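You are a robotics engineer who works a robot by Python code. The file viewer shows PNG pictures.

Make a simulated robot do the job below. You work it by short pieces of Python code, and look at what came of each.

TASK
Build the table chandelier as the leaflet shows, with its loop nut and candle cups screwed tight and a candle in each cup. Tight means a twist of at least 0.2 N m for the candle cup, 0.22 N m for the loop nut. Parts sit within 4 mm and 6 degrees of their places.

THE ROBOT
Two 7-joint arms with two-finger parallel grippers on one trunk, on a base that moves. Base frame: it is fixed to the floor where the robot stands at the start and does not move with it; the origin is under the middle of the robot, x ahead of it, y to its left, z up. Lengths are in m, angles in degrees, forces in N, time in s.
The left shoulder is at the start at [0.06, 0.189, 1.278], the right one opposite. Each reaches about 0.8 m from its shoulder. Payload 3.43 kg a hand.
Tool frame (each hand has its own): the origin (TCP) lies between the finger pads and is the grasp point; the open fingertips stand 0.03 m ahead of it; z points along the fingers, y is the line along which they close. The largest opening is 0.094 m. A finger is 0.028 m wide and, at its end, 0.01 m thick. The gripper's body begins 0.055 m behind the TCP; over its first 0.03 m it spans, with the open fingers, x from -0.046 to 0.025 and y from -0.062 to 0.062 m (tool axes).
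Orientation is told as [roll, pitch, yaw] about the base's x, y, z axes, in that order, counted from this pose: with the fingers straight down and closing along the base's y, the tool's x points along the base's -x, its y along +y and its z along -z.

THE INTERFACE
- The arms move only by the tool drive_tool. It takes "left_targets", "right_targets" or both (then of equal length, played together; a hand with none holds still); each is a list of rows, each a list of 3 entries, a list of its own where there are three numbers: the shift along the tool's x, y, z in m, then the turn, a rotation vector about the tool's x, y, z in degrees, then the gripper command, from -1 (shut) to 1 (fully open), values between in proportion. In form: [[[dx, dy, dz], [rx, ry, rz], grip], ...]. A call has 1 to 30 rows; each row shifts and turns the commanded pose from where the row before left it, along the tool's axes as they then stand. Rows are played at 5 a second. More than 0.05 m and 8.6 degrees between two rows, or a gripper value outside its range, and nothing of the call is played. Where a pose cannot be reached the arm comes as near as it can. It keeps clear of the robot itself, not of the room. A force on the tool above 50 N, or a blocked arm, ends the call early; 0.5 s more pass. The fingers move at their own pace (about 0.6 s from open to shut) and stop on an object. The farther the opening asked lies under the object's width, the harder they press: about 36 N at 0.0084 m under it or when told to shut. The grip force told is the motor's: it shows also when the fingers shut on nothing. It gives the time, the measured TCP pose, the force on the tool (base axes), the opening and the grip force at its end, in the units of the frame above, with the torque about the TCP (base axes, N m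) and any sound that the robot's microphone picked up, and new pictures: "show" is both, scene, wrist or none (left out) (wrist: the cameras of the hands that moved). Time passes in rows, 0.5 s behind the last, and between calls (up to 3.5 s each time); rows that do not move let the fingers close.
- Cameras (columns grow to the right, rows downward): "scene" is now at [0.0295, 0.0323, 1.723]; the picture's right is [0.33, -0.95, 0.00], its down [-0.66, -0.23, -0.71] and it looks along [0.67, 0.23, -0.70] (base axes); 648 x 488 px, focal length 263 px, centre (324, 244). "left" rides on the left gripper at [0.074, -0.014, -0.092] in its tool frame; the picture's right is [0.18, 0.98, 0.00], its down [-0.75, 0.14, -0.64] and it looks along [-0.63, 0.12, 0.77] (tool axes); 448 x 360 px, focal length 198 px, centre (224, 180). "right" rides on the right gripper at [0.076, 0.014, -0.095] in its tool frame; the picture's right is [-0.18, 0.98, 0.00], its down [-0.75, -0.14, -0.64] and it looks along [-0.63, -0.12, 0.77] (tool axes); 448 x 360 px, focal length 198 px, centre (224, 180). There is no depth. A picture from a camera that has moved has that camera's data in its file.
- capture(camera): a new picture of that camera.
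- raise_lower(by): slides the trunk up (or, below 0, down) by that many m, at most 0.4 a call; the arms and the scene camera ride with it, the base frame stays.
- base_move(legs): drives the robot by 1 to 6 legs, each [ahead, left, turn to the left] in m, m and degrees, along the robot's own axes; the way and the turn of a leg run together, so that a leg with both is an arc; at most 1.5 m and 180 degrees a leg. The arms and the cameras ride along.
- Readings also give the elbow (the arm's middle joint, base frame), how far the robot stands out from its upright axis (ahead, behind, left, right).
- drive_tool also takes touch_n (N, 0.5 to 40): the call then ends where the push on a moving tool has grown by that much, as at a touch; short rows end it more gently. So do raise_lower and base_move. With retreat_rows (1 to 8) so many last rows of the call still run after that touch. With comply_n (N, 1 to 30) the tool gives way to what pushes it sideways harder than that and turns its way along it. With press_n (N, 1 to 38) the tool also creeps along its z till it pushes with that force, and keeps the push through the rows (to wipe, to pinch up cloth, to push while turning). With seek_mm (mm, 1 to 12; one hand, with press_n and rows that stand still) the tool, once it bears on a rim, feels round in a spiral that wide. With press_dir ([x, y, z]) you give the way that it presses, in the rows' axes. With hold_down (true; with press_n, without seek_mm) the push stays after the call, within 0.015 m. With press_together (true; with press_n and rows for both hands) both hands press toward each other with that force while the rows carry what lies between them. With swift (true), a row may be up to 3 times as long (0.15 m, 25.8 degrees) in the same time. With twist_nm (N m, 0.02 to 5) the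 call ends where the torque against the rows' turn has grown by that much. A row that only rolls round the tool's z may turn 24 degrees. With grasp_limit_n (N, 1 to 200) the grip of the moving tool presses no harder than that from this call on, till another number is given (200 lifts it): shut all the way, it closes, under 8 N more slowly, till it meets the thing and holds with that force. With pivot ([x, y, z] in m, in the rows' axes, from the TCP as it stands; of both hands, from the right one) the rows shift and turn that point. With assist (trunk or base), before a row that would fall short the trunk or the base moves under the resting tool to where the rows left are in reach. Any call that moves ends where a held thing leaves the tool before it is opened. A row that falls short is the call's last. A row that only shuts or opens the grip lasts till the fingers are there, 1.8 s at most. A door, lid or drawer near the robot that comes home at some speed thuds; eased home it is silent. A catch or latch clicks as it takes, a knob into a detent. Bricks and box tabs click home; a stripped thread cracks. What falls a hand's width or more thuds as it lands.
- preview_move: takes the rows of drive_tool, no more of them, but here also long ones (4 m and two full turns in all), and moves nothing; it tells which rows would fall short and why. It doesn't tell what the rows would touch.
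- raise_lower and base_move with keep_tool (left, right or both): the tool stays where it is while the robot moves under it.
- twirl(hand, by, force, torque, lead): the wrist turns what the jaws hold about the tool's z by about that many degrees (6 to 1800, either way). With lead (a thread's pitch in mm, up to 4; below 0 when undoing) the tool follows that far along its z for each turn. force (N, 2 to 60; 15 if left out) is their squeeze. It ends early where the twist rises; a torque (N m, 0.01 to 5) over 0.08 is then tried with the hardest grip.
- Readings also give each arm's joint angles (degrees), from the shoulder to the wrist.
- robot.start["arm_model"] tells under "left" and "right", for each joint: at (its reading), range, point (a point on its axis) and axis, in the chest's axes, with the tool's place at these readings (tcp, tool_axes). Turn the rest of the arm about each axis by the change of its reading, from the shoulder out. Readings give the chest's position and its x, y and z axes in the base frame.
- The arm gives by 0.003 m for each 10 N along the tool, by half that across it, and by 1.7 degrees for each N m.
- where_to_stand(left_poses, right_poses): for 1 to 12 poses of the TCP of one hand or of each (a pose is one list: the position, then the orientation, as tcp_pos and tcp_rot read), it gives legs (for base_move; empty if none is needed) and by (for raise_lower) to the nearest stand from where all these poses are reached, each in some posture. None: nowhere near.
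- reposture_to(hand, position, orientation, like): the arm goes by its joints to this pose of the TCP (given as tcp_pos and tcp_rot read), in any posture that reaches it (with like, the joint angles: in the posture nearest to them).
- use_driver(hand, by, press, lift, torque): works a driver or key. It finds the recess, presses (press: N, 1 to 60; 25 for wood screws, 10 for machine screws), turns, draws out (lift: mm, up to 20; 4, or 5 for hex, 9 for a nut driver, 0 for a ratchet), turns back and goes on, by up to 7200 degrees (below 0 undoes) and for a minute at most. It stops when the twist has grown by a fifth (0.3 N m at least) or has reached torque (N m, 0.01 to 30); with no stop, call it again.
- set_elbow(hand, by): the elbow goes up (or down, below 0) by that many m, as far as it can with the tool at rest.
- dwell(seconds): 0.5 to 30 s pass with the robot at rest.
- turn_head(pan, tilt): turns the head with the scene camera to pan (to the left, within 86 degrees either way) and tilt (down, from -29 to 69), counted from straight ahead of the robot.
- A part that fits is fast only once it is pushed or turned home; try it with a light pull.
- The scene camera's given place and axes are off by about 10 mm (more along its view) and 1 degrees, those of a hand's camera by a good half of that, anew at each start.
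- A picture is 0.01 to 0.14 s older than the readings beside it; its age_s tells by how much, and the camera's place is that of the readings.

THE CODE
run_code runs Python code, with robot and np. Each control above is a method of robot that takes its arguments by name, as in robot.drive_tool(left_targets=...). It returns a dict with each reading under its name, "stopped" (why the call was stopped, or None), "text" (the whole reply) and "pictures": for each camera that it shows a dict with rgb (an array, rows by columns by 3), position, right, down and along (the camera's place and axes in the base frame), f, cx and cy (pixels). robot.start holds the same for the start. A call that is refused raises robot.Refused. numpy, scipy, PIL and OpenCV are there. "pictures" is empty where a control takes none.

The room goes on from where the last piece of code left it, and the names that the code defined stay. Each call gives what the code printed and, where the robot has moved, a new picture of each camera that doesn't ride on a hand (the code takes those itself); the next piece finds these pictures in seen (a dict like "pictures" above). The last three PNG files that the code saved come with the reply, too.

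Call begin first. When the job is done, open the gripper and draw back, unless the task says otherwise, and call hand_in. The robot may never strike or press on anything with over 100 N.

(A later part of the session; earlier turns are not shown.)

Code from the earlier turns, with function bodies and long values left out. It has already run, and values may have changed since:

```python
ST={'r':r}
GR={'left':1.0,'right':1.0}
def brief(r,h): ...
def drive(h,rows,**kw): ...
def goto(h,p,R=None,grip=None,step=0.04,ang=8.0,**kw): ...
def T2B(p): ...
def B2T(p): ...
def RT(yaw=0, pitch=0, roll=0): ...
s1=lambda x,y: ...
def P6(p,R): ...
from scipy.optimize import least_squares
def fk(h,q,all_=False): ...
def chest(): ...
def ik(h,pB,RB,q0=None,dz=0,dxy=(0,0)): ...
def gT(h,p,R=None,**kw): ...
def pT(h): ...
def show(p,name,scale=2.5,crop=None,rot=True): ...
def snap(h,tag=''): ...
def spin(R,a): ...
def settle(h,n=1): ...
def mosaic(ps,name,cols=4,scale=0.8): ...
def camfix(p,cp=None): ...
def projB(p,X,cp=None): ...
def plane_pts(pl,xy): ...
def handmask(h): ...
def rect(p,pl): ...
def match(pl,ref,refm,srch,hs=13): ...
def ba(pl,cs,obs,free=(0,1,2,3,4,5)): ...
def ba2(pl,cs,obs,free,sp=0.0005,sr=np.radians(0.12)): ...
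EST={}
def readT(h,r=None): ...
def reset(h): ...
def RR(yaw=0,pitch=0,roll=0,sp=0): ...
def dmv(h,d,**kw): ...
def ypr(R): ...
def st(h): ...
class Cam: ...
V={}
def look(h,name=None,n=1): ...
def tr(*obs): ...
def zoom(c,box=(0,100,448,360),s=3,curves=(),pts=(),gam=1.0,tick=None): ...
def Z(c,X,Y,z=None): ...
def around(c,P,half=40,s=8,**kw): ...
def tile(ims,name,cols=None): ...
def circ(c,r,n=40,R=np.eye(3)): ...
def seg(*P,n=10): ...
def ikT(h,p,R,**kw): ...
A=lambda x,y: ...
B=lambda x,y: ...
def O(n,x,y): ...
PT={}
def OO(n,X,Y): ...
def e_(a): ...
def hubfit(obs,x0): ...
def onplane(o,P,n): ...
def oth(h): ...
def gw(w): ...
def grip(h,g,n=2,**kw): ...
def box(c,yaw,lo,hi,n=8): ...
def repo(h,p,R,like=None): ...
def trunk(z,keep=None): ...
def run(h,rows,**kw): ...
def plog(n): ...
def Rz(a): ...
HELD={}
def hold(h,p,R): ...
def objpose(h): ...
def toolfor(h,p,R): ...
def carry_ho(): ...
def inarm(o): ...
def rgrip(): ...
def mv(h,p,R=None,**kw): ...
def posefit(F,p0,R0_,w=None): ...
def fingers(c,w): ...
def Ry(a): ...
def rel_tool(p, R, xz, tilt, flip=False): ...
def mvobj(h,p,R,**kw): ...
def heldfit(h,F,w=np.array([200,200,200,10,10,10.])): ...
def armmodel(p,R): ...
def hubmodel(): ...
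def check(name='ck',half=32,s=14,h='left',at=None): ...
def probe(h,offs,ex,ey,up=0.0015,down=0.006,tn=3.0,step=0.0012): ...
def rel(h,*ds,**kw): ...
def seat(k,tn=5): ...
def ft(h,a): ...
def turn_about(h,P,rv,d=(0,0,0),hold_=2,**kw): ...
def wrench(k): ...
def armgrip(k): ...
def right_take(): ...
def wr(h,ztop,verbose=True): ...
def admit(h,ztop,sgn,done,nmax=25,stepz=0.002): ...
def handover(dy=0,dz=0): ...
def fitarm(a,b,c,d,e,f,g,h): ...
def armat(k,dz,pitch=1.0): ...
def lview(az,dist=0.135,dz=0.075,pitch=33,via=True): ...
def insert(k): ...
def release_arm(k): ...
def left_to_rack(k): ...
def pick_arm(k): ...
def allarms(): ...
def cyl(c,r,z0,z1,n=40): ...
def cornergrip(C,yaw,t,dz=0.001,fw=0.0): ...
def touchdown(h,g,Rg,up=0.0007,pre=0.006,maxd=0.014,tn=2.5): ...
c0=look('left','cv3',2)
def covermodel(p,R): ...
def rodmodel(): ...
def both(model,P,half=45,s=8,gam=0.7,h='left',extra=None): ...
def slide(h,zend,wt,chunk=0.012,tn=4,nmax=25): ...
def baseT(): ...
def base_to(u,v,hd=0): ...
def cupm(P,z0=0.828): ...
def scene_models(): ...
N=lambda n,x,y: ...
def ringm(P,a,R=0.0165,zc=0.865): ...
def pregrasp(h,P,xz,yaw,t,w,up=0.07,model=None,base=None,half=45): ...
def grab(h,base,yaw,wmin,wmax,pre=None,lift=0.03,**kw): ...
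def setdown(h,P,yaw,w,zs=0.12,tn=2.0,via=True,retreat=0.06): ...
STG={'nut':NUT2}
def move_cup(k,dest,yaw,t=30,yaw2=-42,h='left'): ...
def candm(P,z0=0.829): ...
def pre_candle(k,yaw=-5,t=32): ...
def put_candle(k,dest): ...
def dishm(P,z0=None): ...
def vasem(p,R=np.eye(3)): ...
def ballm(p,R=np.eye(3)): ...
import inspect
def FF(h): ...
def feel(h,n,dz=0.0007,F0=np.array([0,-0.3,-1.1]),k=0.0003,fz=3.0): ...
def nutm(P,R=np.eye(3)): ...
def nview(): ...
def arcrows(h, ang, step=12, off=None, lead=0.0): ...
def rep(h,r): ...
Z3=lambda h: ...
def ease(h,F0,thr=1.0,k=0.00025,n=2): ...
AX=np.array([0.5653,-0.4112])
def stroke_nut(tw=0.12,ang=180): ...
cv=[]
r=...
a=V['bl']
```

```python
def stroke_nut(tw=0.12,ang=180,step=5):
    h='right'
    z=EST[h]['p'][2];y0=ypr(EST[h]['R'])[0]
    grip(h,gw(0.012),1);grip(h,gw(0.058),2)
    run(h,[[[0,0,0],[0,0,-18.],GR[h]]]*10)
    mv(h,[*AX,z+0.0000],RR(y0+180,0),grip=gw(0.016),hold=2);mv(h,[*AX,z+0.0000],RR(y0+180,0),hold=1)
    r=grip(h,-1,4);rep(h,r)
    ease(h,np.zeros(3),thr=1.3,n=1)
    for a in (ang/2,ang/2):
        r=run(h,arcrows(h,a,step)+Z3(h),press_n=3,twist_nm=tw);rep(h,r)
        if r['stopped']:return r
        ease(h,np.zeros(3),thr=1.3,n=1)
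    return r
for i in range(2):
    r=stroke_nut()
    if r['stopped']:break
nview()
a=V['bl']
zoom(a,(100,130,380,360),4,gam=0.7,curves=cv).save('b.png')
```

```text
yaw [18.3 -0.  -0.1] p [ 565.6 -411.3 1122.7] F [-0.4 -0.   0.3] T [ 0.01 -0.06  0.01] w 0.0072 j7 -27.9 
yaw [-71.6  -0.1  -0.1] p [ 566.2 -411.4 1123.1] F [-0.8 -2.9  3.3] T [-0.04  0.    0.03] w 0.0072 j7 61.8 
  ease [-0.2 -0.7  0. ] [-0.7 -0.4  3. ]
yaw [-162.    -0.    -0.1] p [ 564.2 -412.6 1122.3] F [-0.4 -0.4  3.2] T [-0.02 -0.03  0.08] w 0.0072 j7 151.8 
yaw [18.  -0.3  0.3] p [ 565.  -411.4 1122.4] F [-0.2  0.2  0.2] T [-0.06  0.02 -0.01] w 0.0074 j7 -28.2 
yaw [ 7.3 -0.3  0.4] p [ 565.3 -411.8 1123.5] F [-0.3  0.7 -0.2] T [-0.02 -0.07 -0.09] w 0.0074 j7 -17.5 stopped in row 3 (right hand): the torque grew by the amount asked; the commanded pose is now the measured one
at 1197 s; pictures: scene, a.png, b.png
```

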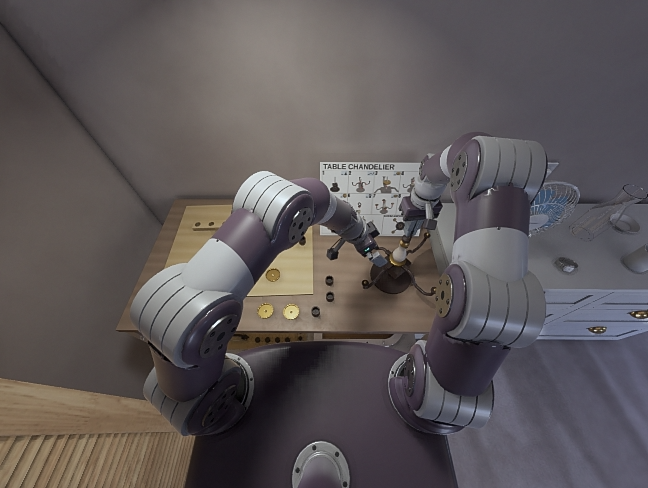

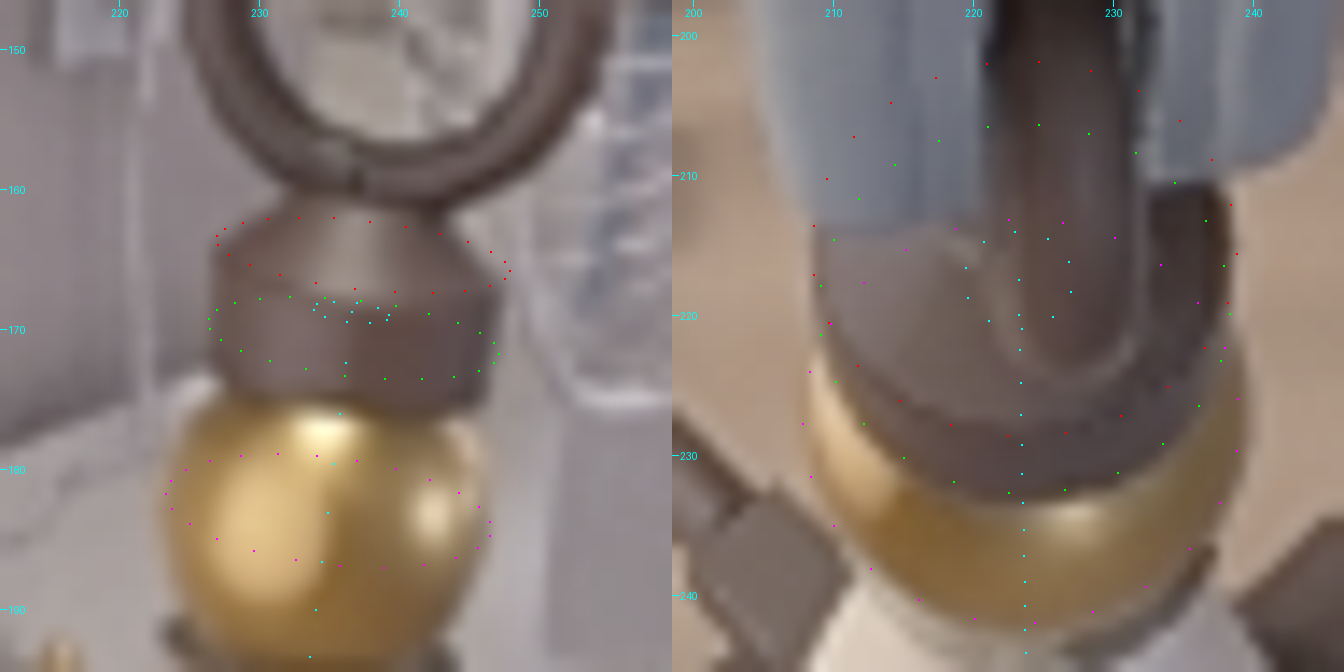

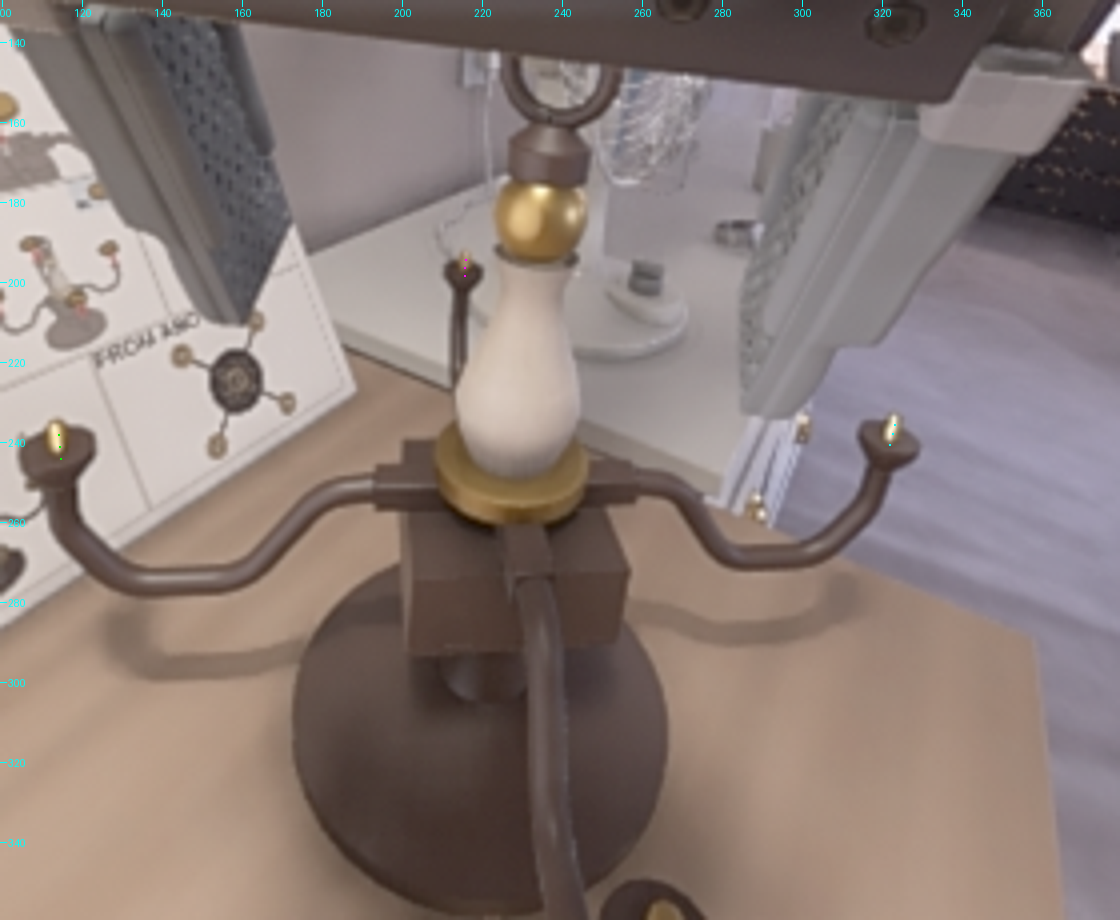

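```python
def tz(h,n=3):
    T=[B2T(ST['r'][h+'_ft_torque'])[2]]
    for i in range(n-1):
        r=run(h,[[[0,0,0],[0,0,0],GR[h]]]);T.append(B2T(r[h+'_ft_torque'])[2])
    return np.array(T)
for i in range(8):
    r=run('right',[[[0,0,0],[0,0,1.5],-1.]]+[[[0,0,0],[0,0,0],-1.]]);T=tz('right',2);print(ypr(EST['right']['R']),T,FF('right'),r['right_grip_width'])
    if T.mean()>0.2:break
a=look('left','bl',3)
zoom(a,(100,130,380,360),4,gam=0.7,curves=cv).save('b.png')
```

```text
[ 6.3 -0.3  0.2] [0.19 0.07] [-0.9 -0.1  0.3] 0.0074
[ 4.8 -0.3  0.3] [0.14 0.09] [-0.8  0.3  0.2] 0.0074
[ 3.3 -0.2  0.3] [0.17 0.1 ] [-0.6  0.1  0.1] 0.0074
[ 1.9 -0.3  0.3] [0.14 0.07] [-1.1  0.2  0.5] 0.0074
[ 0.5 -0.3  0.2] [0.19 0.1 ] [-0.9  0.2  0.2] 0.0074
[-1.3 -0.3  0.2] [0.15 0.08] [-1.1  0.6  0.3] 0.0074
[-2.7 -0.3  0.3] [0.12 0.09] [-1.2  0.1  0.8] 0.0074
[-3.9 -0.3  0.3] [0.12 0.1 ] [-1.  -0.3  0.6] 0.0074
at 1203 s; pictures: scene, b.png
```

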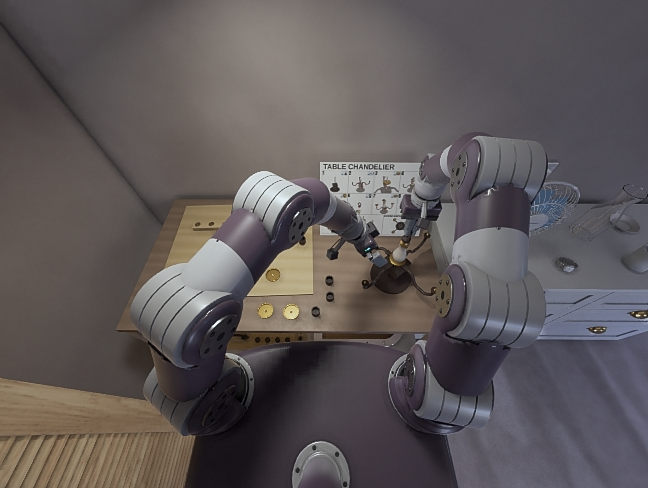

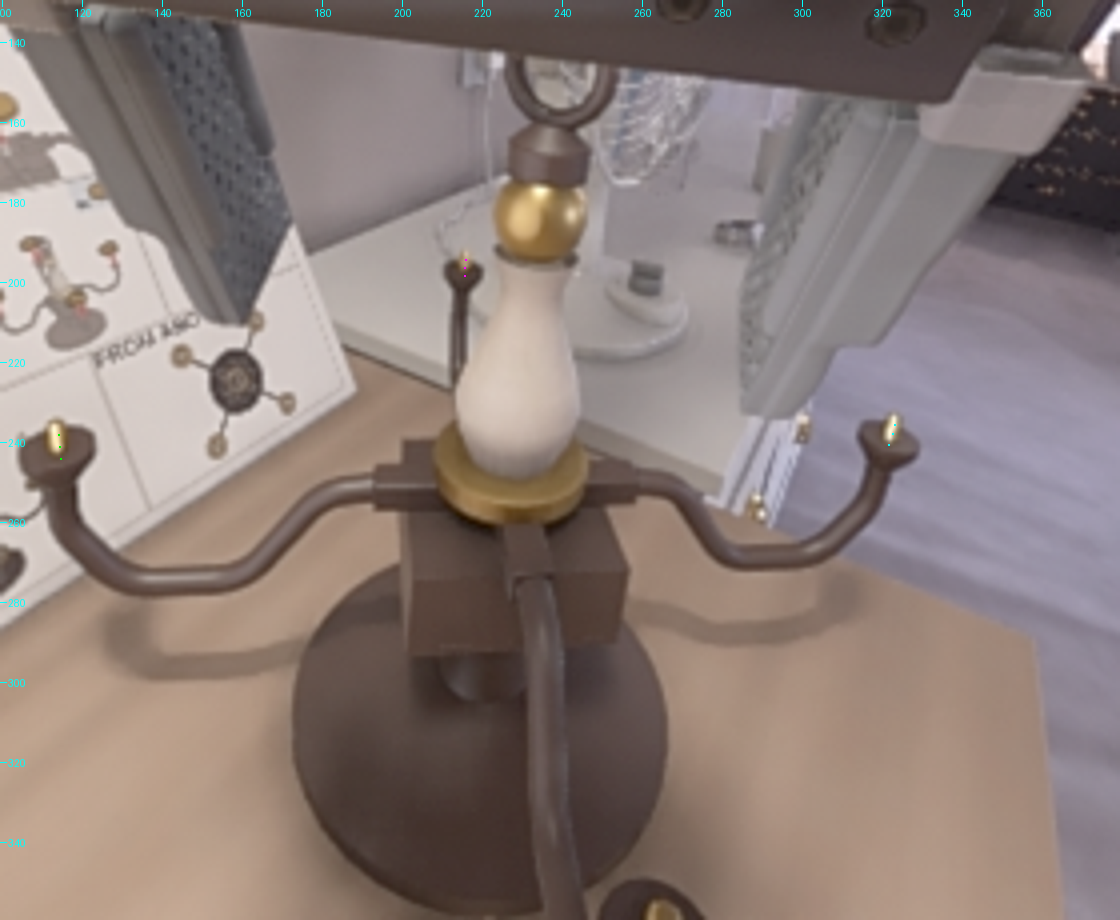

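```python
for i in range(10):
    r=run('right',[[[0,0,0],[0,0,2.],-1.]]*2);T=tz('right',2);print(ypr(EST['right']['R']),T,FF('right'),r['right_grip_width'],r.get('sound'))
    if T.mean()>0.24:break
a=look('left','bl',3)
zoom(a,(100,130,380,360),4,gam=0.7,curves=cv).save('b.png')
```

```text
[-8.  -0.2  0.4] [0.16 0.09] [-0.6  0.1  0.3] 0.0074 None
[-12.2  -0.2   0.3] [0.19 0.14] [-0.9  2.5  0.3] 0.0074 None
[-16.2  -0.3   0.3] [0.15 0.06] [-1.3 -0.1  0. ] 0.0074 None
[-18.8  -0.3   0.2] [0.92 0.91] [-0.8 -0.3 -0.3] 0.0076 None
at 1207 s; pictures: scene, b.png
```

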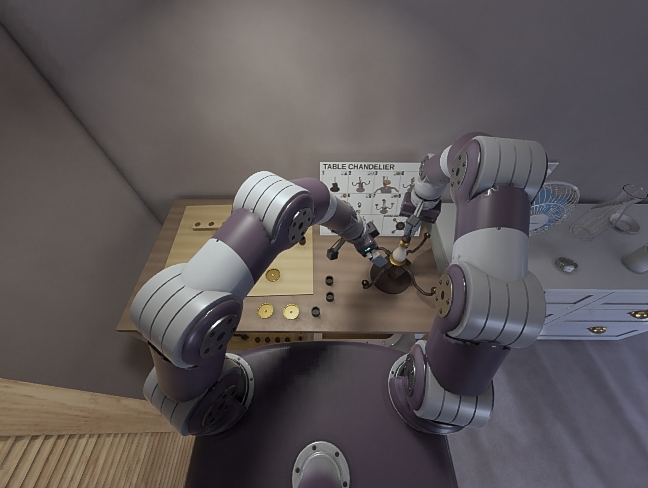

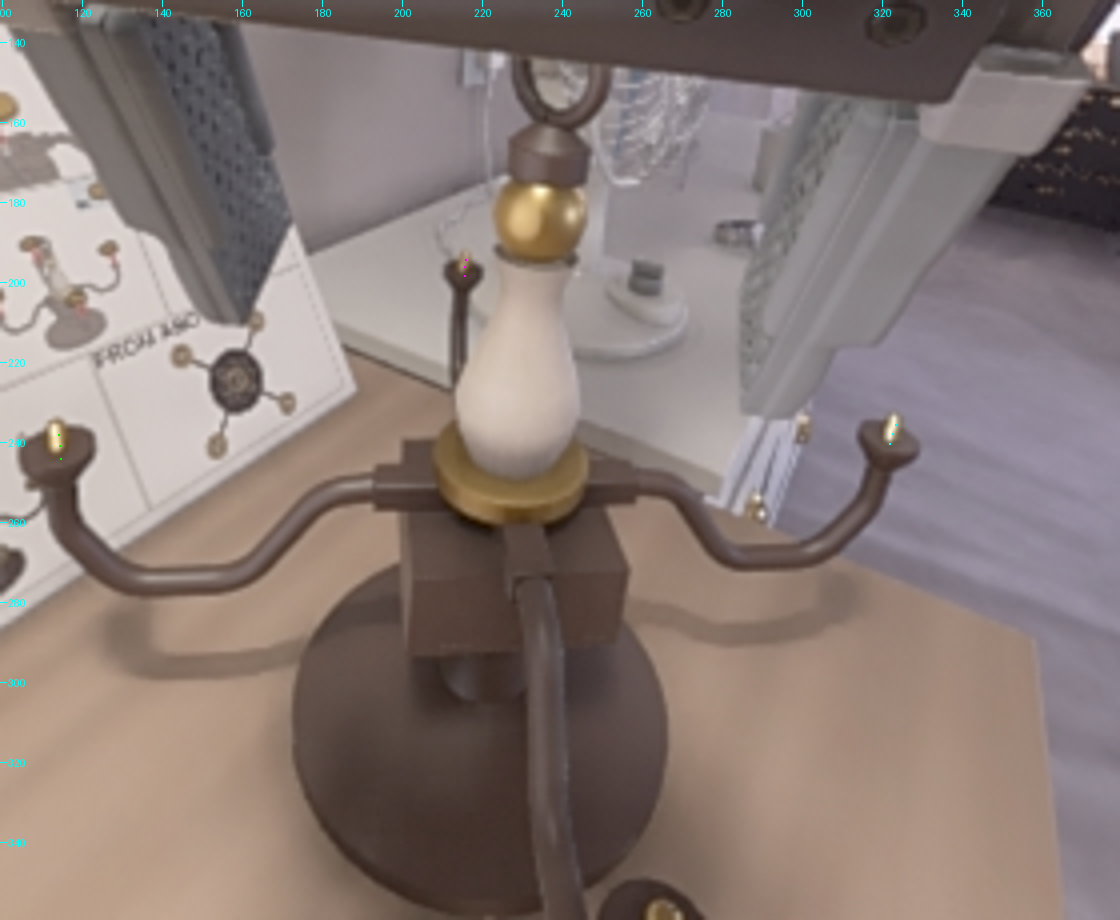

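```python
print([k for k in ST['r'].keys()])
r=run('right',[[[0,0,0],[0,0,-1.3],-1.]]+[[[0,0,0],[0,0,0],-1.]]);print(tz('right',2),ypr(EST['right']['R']));print('sound' in r['text'])
grip('right',gw(0.012),1);grip('right',gw(0.045),2)
r=rel('right',*[[0,0,0.01]]*5,[0,0,0],touch_n=4);st('right')
a=look('left','bl',3)
zoom(a,(100,130,380,360),4,gam=0.7,curves=cv).save('b.png')
```

```text
['stopped', 'text', 'clock', 'left_tcp_pos', 'left_tcp_rot', 'left_contact_force', 'left_mean force', 'left_ft_torque', 'left_grip_width', 'left_finger_force', 'left_joint angles', 'left_elbow', 'right_tcp_pos', 'right_tcp_rot', 'right_contact_force', 'right_mean force', 'right_ft_torque', 'right_grip_width', 'right_finger_force', 'right_joint angles', 'right_elbow', "right joints allow a turn about the tool's z of", 'trunk travel left (down, up)', 'robot x, y, heading', 'stands out', 'chest position', 'chest axes', 'head pan, tilt', 'pictures']
[0.57 0.61] [-18.3  -0.3   0.3]
False
right p [ 0.5665 -0.4122  1.1733] ypr [-19.2  -0.3  -0. ] F [0.1 0.6 0.2] T [ 0.01  0.01 -0.06] w 0.0443 ff 0.2 q [10.0, 22.2, 22.0, 82.7, 0.0, 53.3, 9.2]
at 1212 s; pictures: scene, b.png
```

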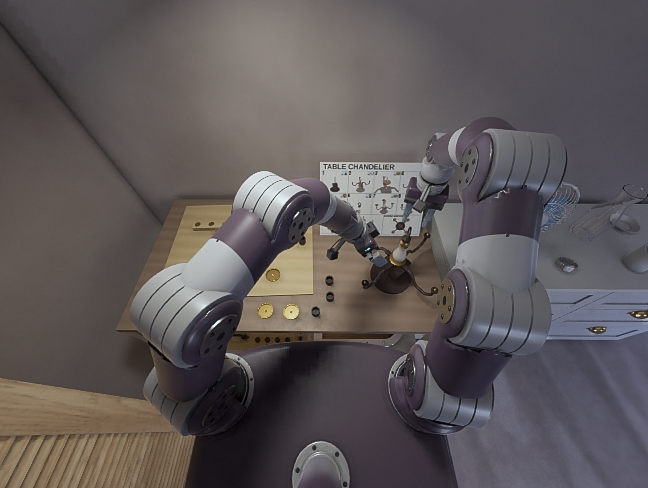

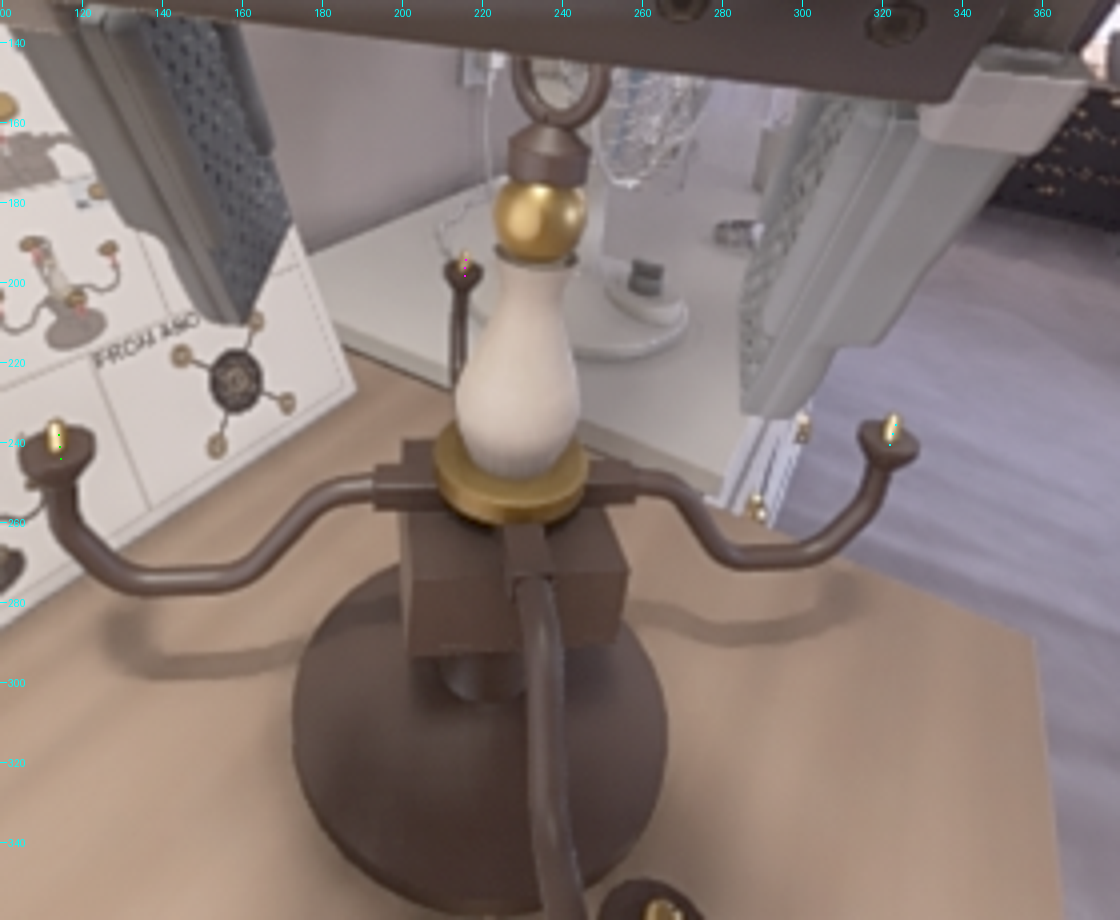

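```python
def studp(k,z=0.016):
    p,R=armat(k,0,0);return p+R@np.array([0.137,0,z])
for k in range(4):
    P=studp(k);print(k,P)
    for dz in (0,-0.05,-0.1,0.05):print('   R',dz,ikT('right',[P[0],P[1],1.0],RR(0,0),dz=dz))
print('dishA',ikT('left',[0.5636,0.0399,0.86],RR(0,0)),ikT('right',[0.5636,0.0399,0.86],RR(0,0)),ikT('right',[0.5636,0.0399,0.86],RR(0,0),dz=-0.1))
print('dishB',ikT('left',[0.6884,0.043,0.86],RR(0,0)),ikT('left',[0.6884,0.043,0.86],RR(0,0),dz=-0.1))
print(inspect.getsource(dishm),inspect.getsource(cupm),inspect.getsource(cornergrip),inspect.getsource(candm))
print(PT)
```

```text
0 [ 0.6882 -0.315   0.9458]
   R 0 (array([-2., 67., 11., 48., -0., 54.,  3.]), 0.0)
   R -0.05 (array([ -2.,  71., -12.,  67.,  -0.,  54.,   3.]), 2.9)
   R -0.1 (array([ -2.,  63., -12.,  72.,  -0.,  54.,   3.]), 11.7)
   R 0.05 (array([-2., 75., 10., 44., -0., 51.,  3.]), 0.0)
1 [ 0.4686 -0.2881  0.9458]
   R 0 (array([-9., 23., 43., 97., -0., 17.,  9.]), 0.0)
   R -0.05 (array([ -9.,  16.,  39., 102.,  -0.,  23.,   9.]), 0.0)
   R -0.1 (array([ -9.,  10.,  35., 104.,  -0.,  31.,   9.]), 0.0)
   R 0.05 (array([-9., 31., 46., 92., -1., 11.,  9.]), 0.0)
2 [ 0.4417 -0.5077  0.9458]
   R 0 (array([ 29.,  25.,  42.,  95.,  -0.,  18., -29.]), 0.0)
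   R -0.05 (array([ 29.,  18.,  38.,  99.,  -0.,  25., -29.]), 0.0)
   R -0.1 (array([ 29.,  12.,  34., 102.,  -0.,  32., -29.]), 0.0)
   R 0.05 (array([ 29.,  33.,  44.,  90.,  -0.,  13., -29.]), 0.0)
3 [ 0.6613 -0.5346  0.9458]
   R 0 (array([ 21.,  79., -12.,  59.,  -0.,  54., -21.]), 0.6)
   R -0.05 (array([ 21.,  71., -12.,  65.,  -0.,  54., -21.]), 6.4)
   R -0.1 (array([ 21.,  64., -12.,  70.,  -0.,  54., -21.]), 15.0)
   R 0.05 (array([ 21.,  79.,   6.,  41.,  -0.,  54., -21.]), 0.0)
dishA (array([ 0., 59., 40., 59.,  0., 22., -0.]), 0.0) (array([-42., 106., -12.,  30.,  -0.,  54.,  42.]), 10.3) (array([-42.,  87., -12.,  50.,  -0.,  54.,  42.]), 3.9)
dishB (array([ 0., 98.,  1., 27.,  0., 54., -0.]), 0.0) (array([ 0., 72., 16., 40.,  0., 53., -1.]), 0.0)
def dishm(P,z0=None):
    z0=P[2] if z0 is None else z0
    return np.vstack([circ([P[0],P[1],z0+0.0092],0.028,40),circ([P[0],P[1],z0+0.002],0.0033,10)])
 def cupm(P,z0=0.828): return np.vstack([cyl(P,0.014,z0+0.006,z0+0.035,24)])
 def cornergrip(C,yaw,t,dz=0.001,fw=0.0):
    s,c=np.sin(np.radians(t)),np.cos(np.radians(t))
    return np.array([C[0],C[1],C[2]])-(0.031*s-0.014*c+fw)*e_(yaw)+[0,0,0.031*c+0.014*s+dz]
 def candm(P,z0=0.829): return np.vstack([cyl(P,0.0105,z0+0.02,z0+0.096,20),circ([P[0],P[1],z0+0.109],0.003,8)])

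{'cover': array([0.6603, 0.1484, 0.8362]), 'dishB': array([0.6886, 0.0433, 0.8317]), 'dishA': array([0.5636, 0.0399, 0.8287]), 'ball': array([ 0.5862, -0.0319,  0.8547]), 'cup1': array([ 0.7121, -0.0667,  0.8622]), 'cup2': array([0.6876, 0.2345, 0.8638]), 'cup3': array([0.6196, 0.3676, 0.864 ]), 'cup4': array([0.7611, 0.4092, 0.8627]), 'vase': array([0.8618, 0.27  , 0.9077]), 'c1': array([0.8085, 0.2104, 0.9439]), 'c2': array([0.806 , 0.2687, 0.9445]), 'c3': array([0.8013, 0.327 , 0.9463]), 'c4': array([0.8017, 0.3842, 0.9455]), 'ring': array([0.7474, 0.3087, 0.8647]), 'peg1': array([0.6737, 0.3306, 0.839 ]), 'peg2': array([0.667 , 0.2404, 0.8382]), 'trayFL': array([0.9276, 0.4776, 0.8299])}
at 1212 s; pictures: none, as the robot has not moved
```

```python
mv('left',[0.48,-0.20,1.14],RR(-70,28))
mv('left',[0.45,0.12,1.10],RR(-45,15));st('left')
def studm(P):  # P = collar top centre
    P=np.array(P);return [circ(P,0.0115,24),circ(P+[0,0,0.0095],0.002,8),circ(P,0.003,8)]
SP={k:studp(k)+[0,0,0.002] for k in range(4)}
mv('right',[0.46,-0.50,1.17],RR(0,0),grip=gw(0.06))
ims=[];P=SP[2]
for y in (0,90,-90):
    if y==-90:mv('right',[P[0],P[1],1.005],RR(0,0))
    mv('right',[P[0],P[1],1.005],RR(y,0),hold=1);mv('right',[P[0],P[1],1.005],RR(y,0),hold=1);st('right')
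    c=look('right','s2_%d'%y,3);ims.append(around(c,P,25,12,gam=0.7,curves=studm(P)))
tile(ims,'a.png')
```

```text
left p [0.4496 0.1201 1.0993] ypr [-44.9  14.9   0. ] F [-0.1 -0.3  1.1] T [ 0.   -0.01  0.01] w 0.0942 ff 0.0 q [23.2, -1.0, 45.4, 106.8, 32.3, 26.7, -96.8] 
right p [ 0.4412 -0.5078  1.005 ] ypr [-0.3 -0.  -0.3] F [ 0.1 -0.6  0.2] T [ 0.01  0.   -0.02] w 0.0593 ff 0.0 q [29.6, 22.0, 41.5, 95.8, -0.6, 20.5, -28.7] 
right p [ 0.4416 -0.5087  1.0048] ypr [90.  -0.1  0.2] F [-0.4 -0.9  0. ] T [-0.05 -0.03  0.01] w 0.0593 ff 0.1 q [29.7, 22.6, 40.6, 95.9, -0.5, 20.9, -119.1] 
right p [ 0.442  -0.5073  1.0049] ypr [-89.8   0.2   0.5] F [-0.2 -0.7  0.3] T [0.01 0.03 0.01] w 0.0593 ff 0.0 q [29.6, 22.4, 40.5, 96.8, 0.0, 19.8, 60.2]
at 1230 s; pictures: scene, a.png
```

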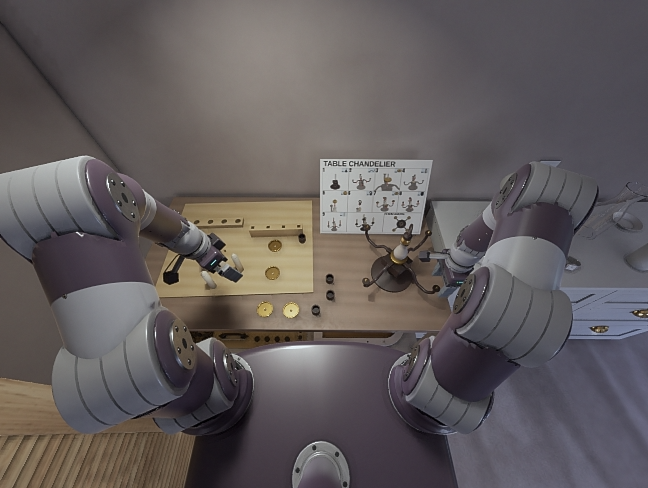

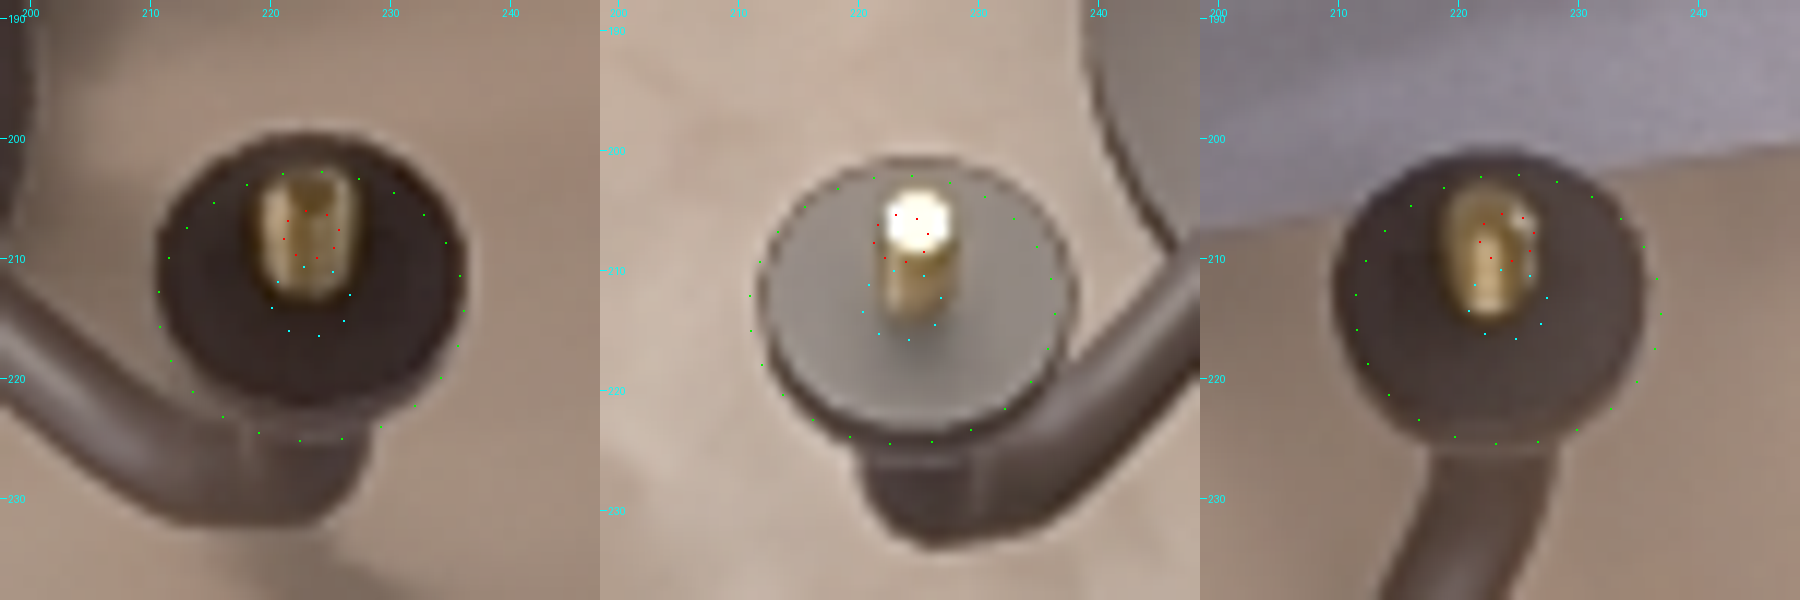

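```python
def tri(obs,P0,bias=False):
    def f(x):return np.concatenate([np.array(V[n].proj(x[:3])).ravel()-np.array(xy) for n,xy in obs])
    s=least_squares(f,np.array(P0,float),x_scale=0.001);print('tri',s.x.round(4),'res',s.fun.round(1));return s.x
print(V['s2_0'].proj(SP[2]))
SP[2]=tri([('s2_0',(223.4,210.9)),('s2_90',(224.9,211.9)),('s2_-90',(222.6,212.3))],SP[2])
def studviews(k,yaws=(0,90,-90),z=1.005):
    ims=[];P=SP[k]
    for y in yaws:
        y0=ypr(EST['right']['R'])[0]
        if abs(y-y0)>100:mv('right',[P[0],P[1],z],RR((y+y0)/2,0))
        mv('right',[P[0],P[1],z],RR(y,0),hold=1);mv('right',[P[0],P[1],z],RR(y,0),hold=1);st('right')
        c=look('right','s%d_%d'%(k,y),3);ims.append(around(c,P,25,12,gam=0.7,curves=studm(P)))
    return ims
mv('right',[0.43,-0.48,1.05],RR(-45,0))
mv('right',[0.40,-0.40,1.05],RR(-20,0))
mv('right',[SP[1][0],SP[1][1],1.04],RR(0,0))
tile(studviews(1,(-90,0,90)),'a.png')
```

```text
[223.4376 213.5986]
tri [ 0.443  -0.5081  0.9502] res [ 0.2  0.1  0.2 -0.2  0.1  0.1]
right p [ 0.4688 -0.2881  1.0053] ypr [-90.   -0.2   0.3] F [-0.1  0.2  0.7] T [ 0.03 -0.03  0.  ] w 0.0593 ff 0.2 q [-8.2, 20.8, 40.9, 100.0, 0.6, 18.0, 97.5] 
right p [ 0.4688 -0.2876  1.0057] ypr [ 0.   0.1 -0.2] F [-0.2  0.2  0.4] T [0.03 0.01 0.01] w 0.0593 ff 0.0 q [-8.5, 20.8, 40.8, 99.8, -0.5, 18.4, 9.0] 
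right p [ 0.4682 -0.288   1.005 ] ypr [89.9 -0.2  0.1] F [-0.7  1.  -0.1] T [-0.   -0.02 -0.01] w 0.0593 ff 0.1 q [-8.4, 21.0, 41.0, 99.6, -0.6, 18.4, -80.9]
at 1244 s; pictures: scene, a.png
```

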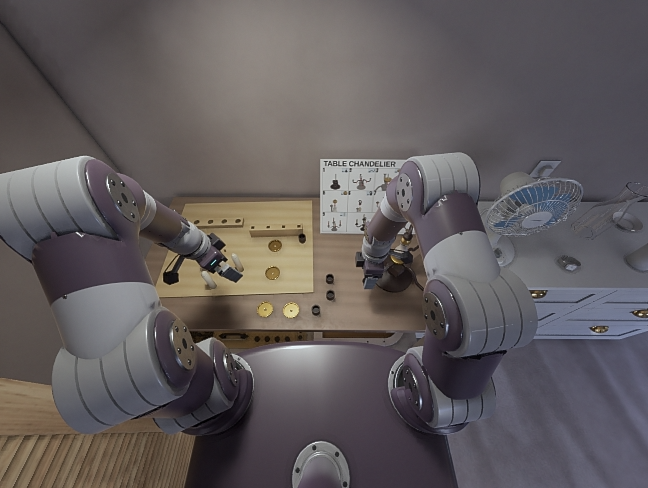

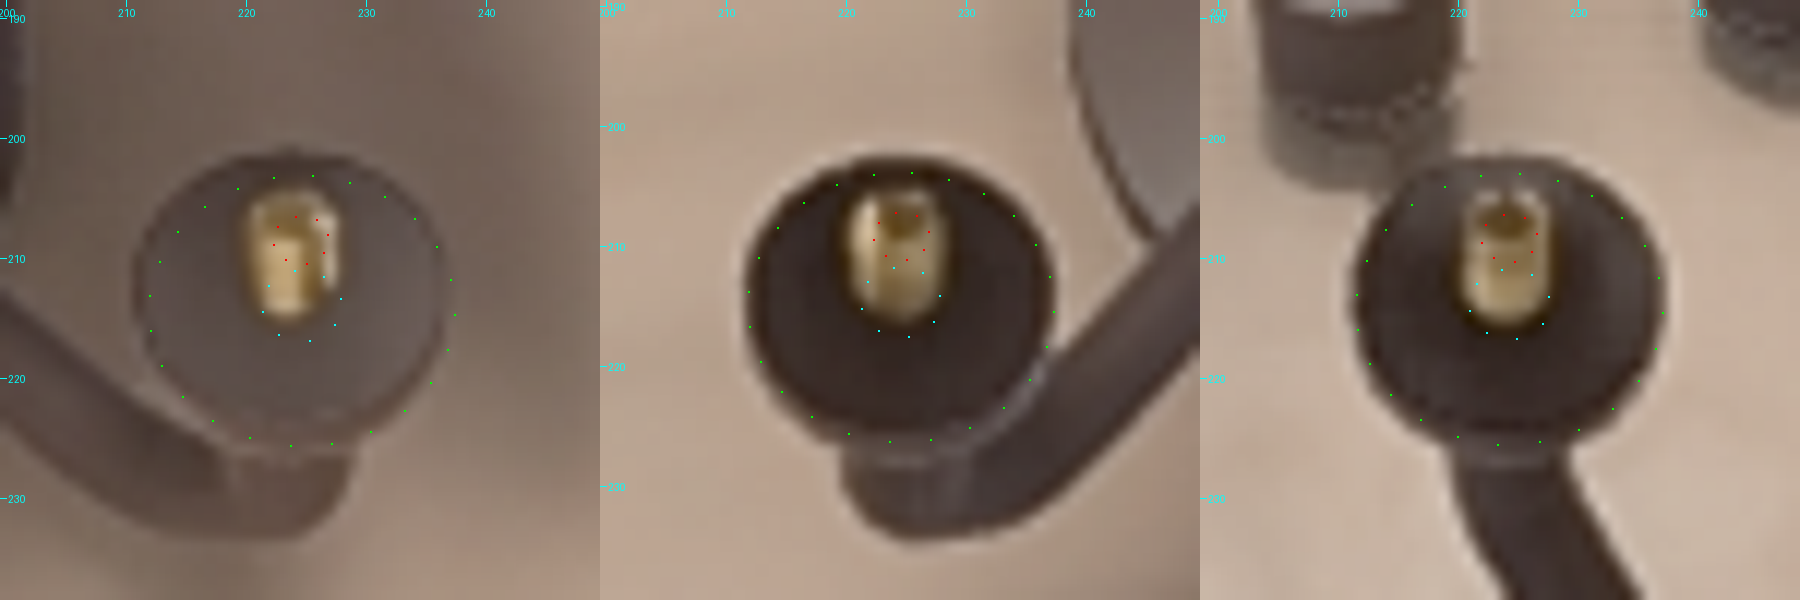

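```python
SP[1]=tri([('s1_-90',(223.6,212.6)),('s1_0',(224.5,213.6)),('s1_90',(224.1,212.8))],SP[1])
def panm(P,R=np.eye(3)):
    return [(R@c.T).T+np.array(P) for c in [circ([0,0,0.0092],0.028,40),circ([0,0,0.002],0.0033,10)]]
def overpan(h,P,yaw,w=0.068,z=0.03):
    mv(h,[P[0],P[1],P[2]+0.12],RR(yaw,0),grip=gw(w))
    mv(h,[P[0],P[1],P[2]+0.0315+z],RR(yaw,0),step=0.02,hold=1);mv(h,[P[0],P[1],P[2]+0.0315+z],RR(yaw,0),hold=1)
    c=look(h,'pn',3);return around(c,P+[0,0,0.005],40,10,gam=0.7,curves=panm(P))
mv('right',[0.44,-0.24,1.05],RR(45,0))
P=STG['dC'].copy();P[2]=0.82
overpan('right',P,0,z=0.015).save('a.png');st('right')
```

```text
tri [ 0.4689 -0.2882  0.9497] res [ 0.7  0.2  0.2 -0.3  0.5  0. ]
right p [ 0.4211 -0.0383  0.8669] ypr [ 0.3 -0.   0.3] F [0.  1.1 0.3] T [ 0.   -0.03 -0.01] w 0.0675 ff 0.0 q [-46.4, 55.0, 35.9, 70.3, 0.9, 18.6, 45.3]
at 1250 s; pictures: scene, a.png
```

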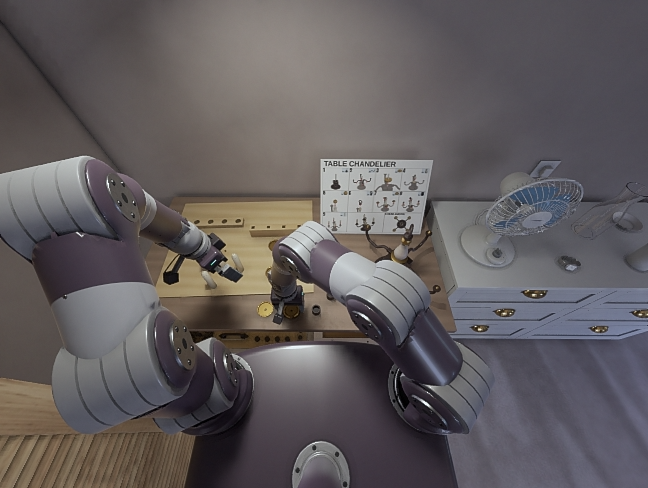

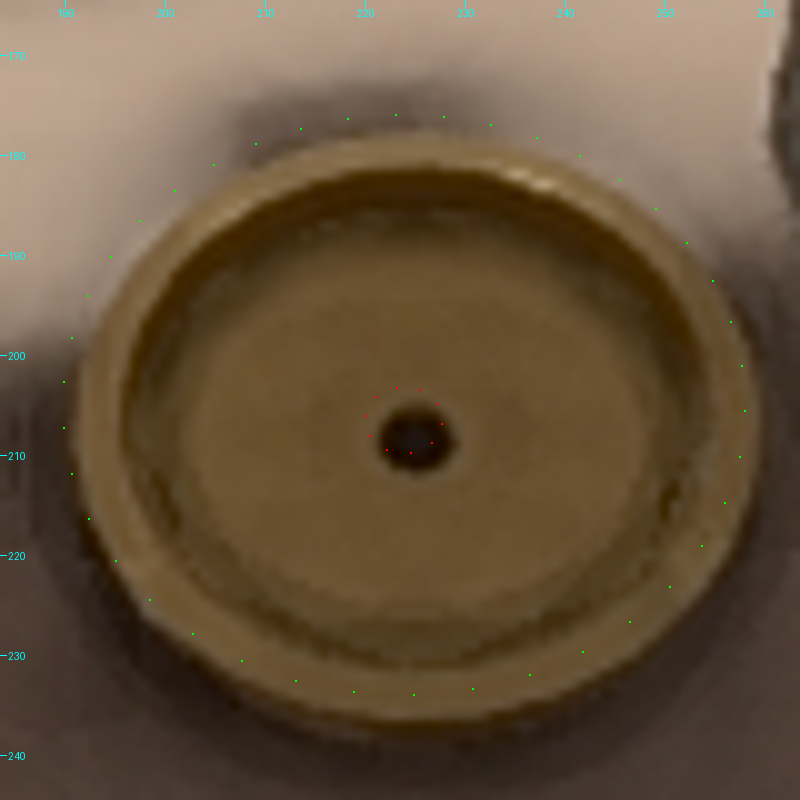

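```python
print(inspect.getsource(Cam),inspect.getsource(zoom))
c0=V['pn'];V['pn0']=c0
overpan('right',P,-90,z=0.015).save('a.png');V['pn1']=V['pn']
```

```text
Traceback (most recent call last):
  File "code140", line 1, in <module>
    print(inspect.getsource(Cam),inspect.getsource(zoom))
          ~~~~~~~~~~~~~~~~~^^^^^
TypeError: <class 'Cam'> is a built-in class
at 1250 s; pictures: none, as the robot has not moved
```

```python
V['pn0']=V['pn']
mv('right',[P[0],P[1],0.885],RR(-90,0),hold=1);mv('right',[P[0],P[1],0.8665],RR(-90,0),hold=1);c=look('right','pn1',3)
around(c,P+[0,0,0.005],40,10,gam=0.7,curves=panm(P)).save('a.png');st('right')
```

```text
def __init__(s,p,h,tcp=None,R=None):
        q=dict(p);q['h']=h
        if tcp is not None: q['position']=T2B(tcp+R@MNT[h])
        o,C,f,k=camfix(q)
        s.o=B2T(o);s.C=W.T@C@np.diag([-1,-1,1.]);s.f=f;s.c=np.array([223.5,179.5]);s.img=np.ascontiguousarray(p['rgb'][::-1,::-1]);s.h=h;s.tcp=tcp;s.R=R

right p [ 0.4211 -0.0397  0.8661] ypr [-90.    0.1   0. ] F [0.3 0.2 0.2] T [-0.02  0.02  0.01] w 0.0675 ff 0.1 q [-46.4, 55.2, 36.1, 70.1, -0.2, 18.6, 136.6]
at 1254 s; pictures: scene, a.png
```

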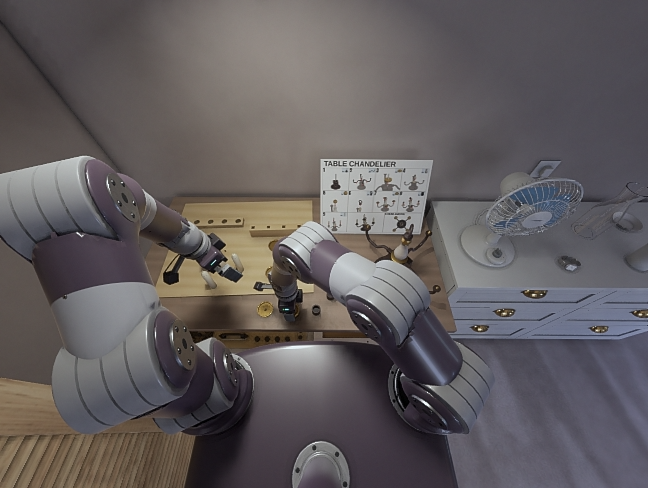

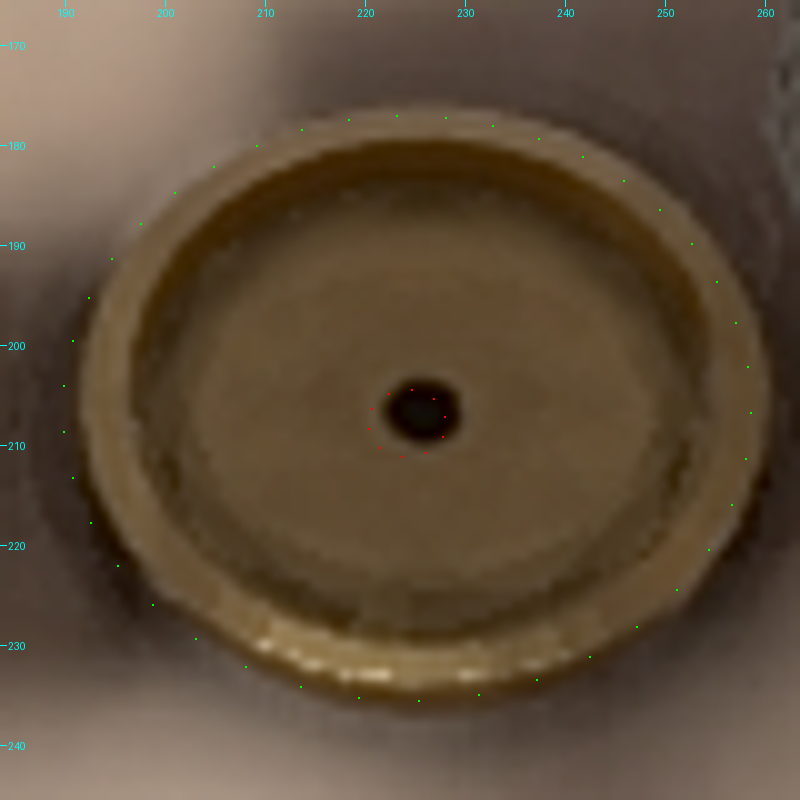

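```python
def holepx(c,P,rad=8):
    x,y=c.proj(P);g=c.img.astype(float).sum(2)
    for it in range(3):
        Y,X=np.mgrid[0:360,0:448];m=(X-x)**2+(Y-y)**2<rad**2
        lo=g[m].min();hi=np.percentile(g[m],75);w=np.clip((hi-g)/(hi-lo)*2-0.5,0,1)*m
        x,y=(w*X).sum()/w.sum(),(w*Y).sum()/w.sum()
    return round(x,2),round(y,2)
Ph=P+[0,0,0.002]
o=[(n,holepx(V[n],Ph)) for n in('pn0','pn1')];print(o,[V[n].onz(*q,0.822) for n,q in o])
Q=tri(o,Ph)
P=np.array([Q[0],Q[1],0.820])
mv('right',[P[0],P[1],0.8665],RR(-45,0),grip=gw(0.064));mv('right',[P[0],P[1],0.8665],RR(0,0),hold=1)
r=touchdown('right',np.array([P[0],P[1],0.8505]),RR(0,0),up=0.0008)
c=look('right','pg',3);print(holepx(c,P+[0,0,0.002]),c.proj(P+[0,0,0.002]))
around(c,P+[0,0,0.005],50,8,gam=0.7,curves=panm(P)).save('a.png')
```

```text
[('pn0', (np.float64(225.13), np.float64(208.53))), ('pn1', (np.float64(225.83), np.float64(206.68)))] [array([ 0.4187, -0.0393,  0.822 ]), array([ 0.4193, -0.0395,  0.822 ])]
tri [ 0.4191 -0.0395  0.8215] res [ 0.2 -0.2  0.2  0.2]
touch True [-0.      0.0005 -0.0004]
right p [ 0.4191 -0.0396  0.8507] ypr [ 0.  -0.3 -0. ] F [-0.8 -0.4 -0.2] T [ 0.02 -0.03  0.03] w 0.0634 ff 0.0 q [-46.5, 57.8, 35.8, 68.5, 0.5, 17.8, 46.0] 
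(np.float64(222.36), np.float64(196.65)) [223.7931 196.2259]
at 1261 s; pictures: scene, a.png
```

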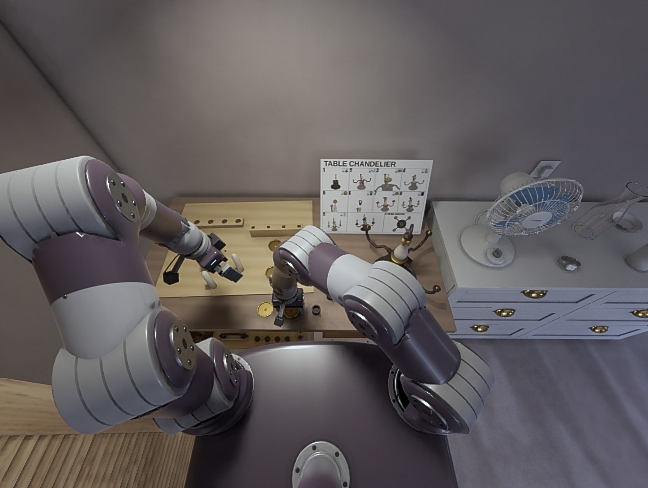

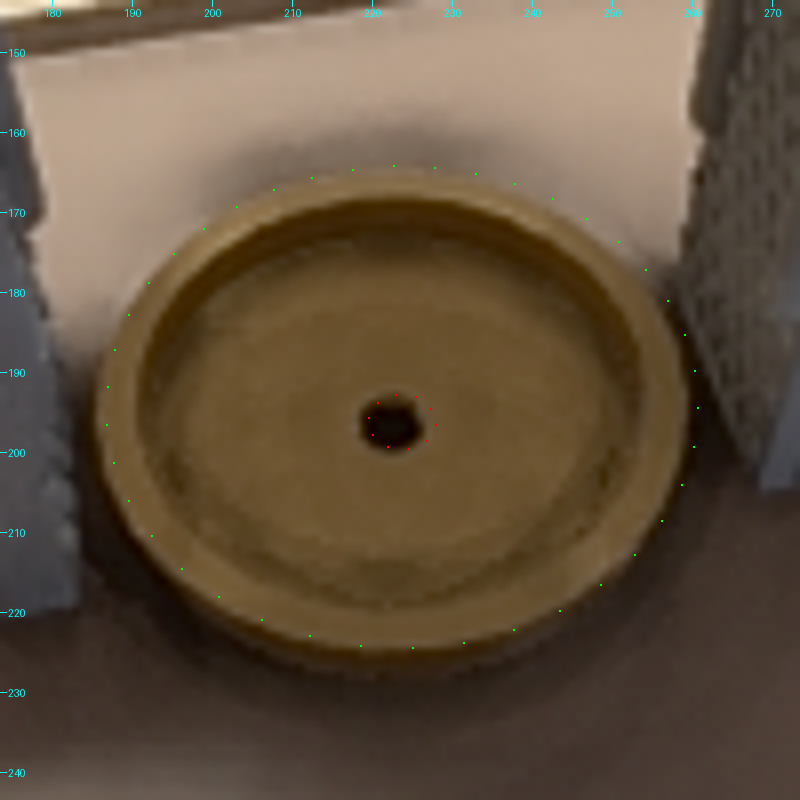

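```python
def pickpan(h,P,yaw):
    grab(h,P,yaw,0.05,0.0575,pre=0.059,lift=0.03)
    c=look(h,'ph',3);p,R=objpose(h);q=holepx(c,p+[0,0,0.002],6)
    X=c.onz(*q,p[2]+0.002);print('hole',q,c.proj(p+[0,0,0.002]),'tool',(EST[h]['R'].T@(X-EST[h]['p'])*1000).round(1))
    return around(c,p+[0,0,0.005],50,8,gam=0.7,curves=panm(p,R))
im=pickpan('right',P,0);print(HELD['right'][0])
im.save('a.png')
```

```text
right p [ 0.4194 -0.0397  0.8507] ypr [ 0.   0.2 -0.1] F [0.1 0.2 0. ] T [-0.01  0.01  0.02] w 0.0531 ff 35.9 q [-46.8, 57.7, 35.9, 68.6, -0.6, 17.6, 47.4] 
right p [ 0.4198 -0.0396  0.8809] ypr [ 0.   0.2 -0.1] F [ 0.3  0.1 -0.7] T [0. 0. 0.] w 0.0531 ff 36.2 q [-46.7, 52.1, 36.3, 72.7, -0.6, 18.8, 47.3] 
hole (np.float64(223.26), np.float64(196.3)) [223.5239 196.4508] tool [ 0.2  0.4 28.7]
[0.0004 0.0003 0.0307]
at 1265 s; pictures: scene, a.png
```

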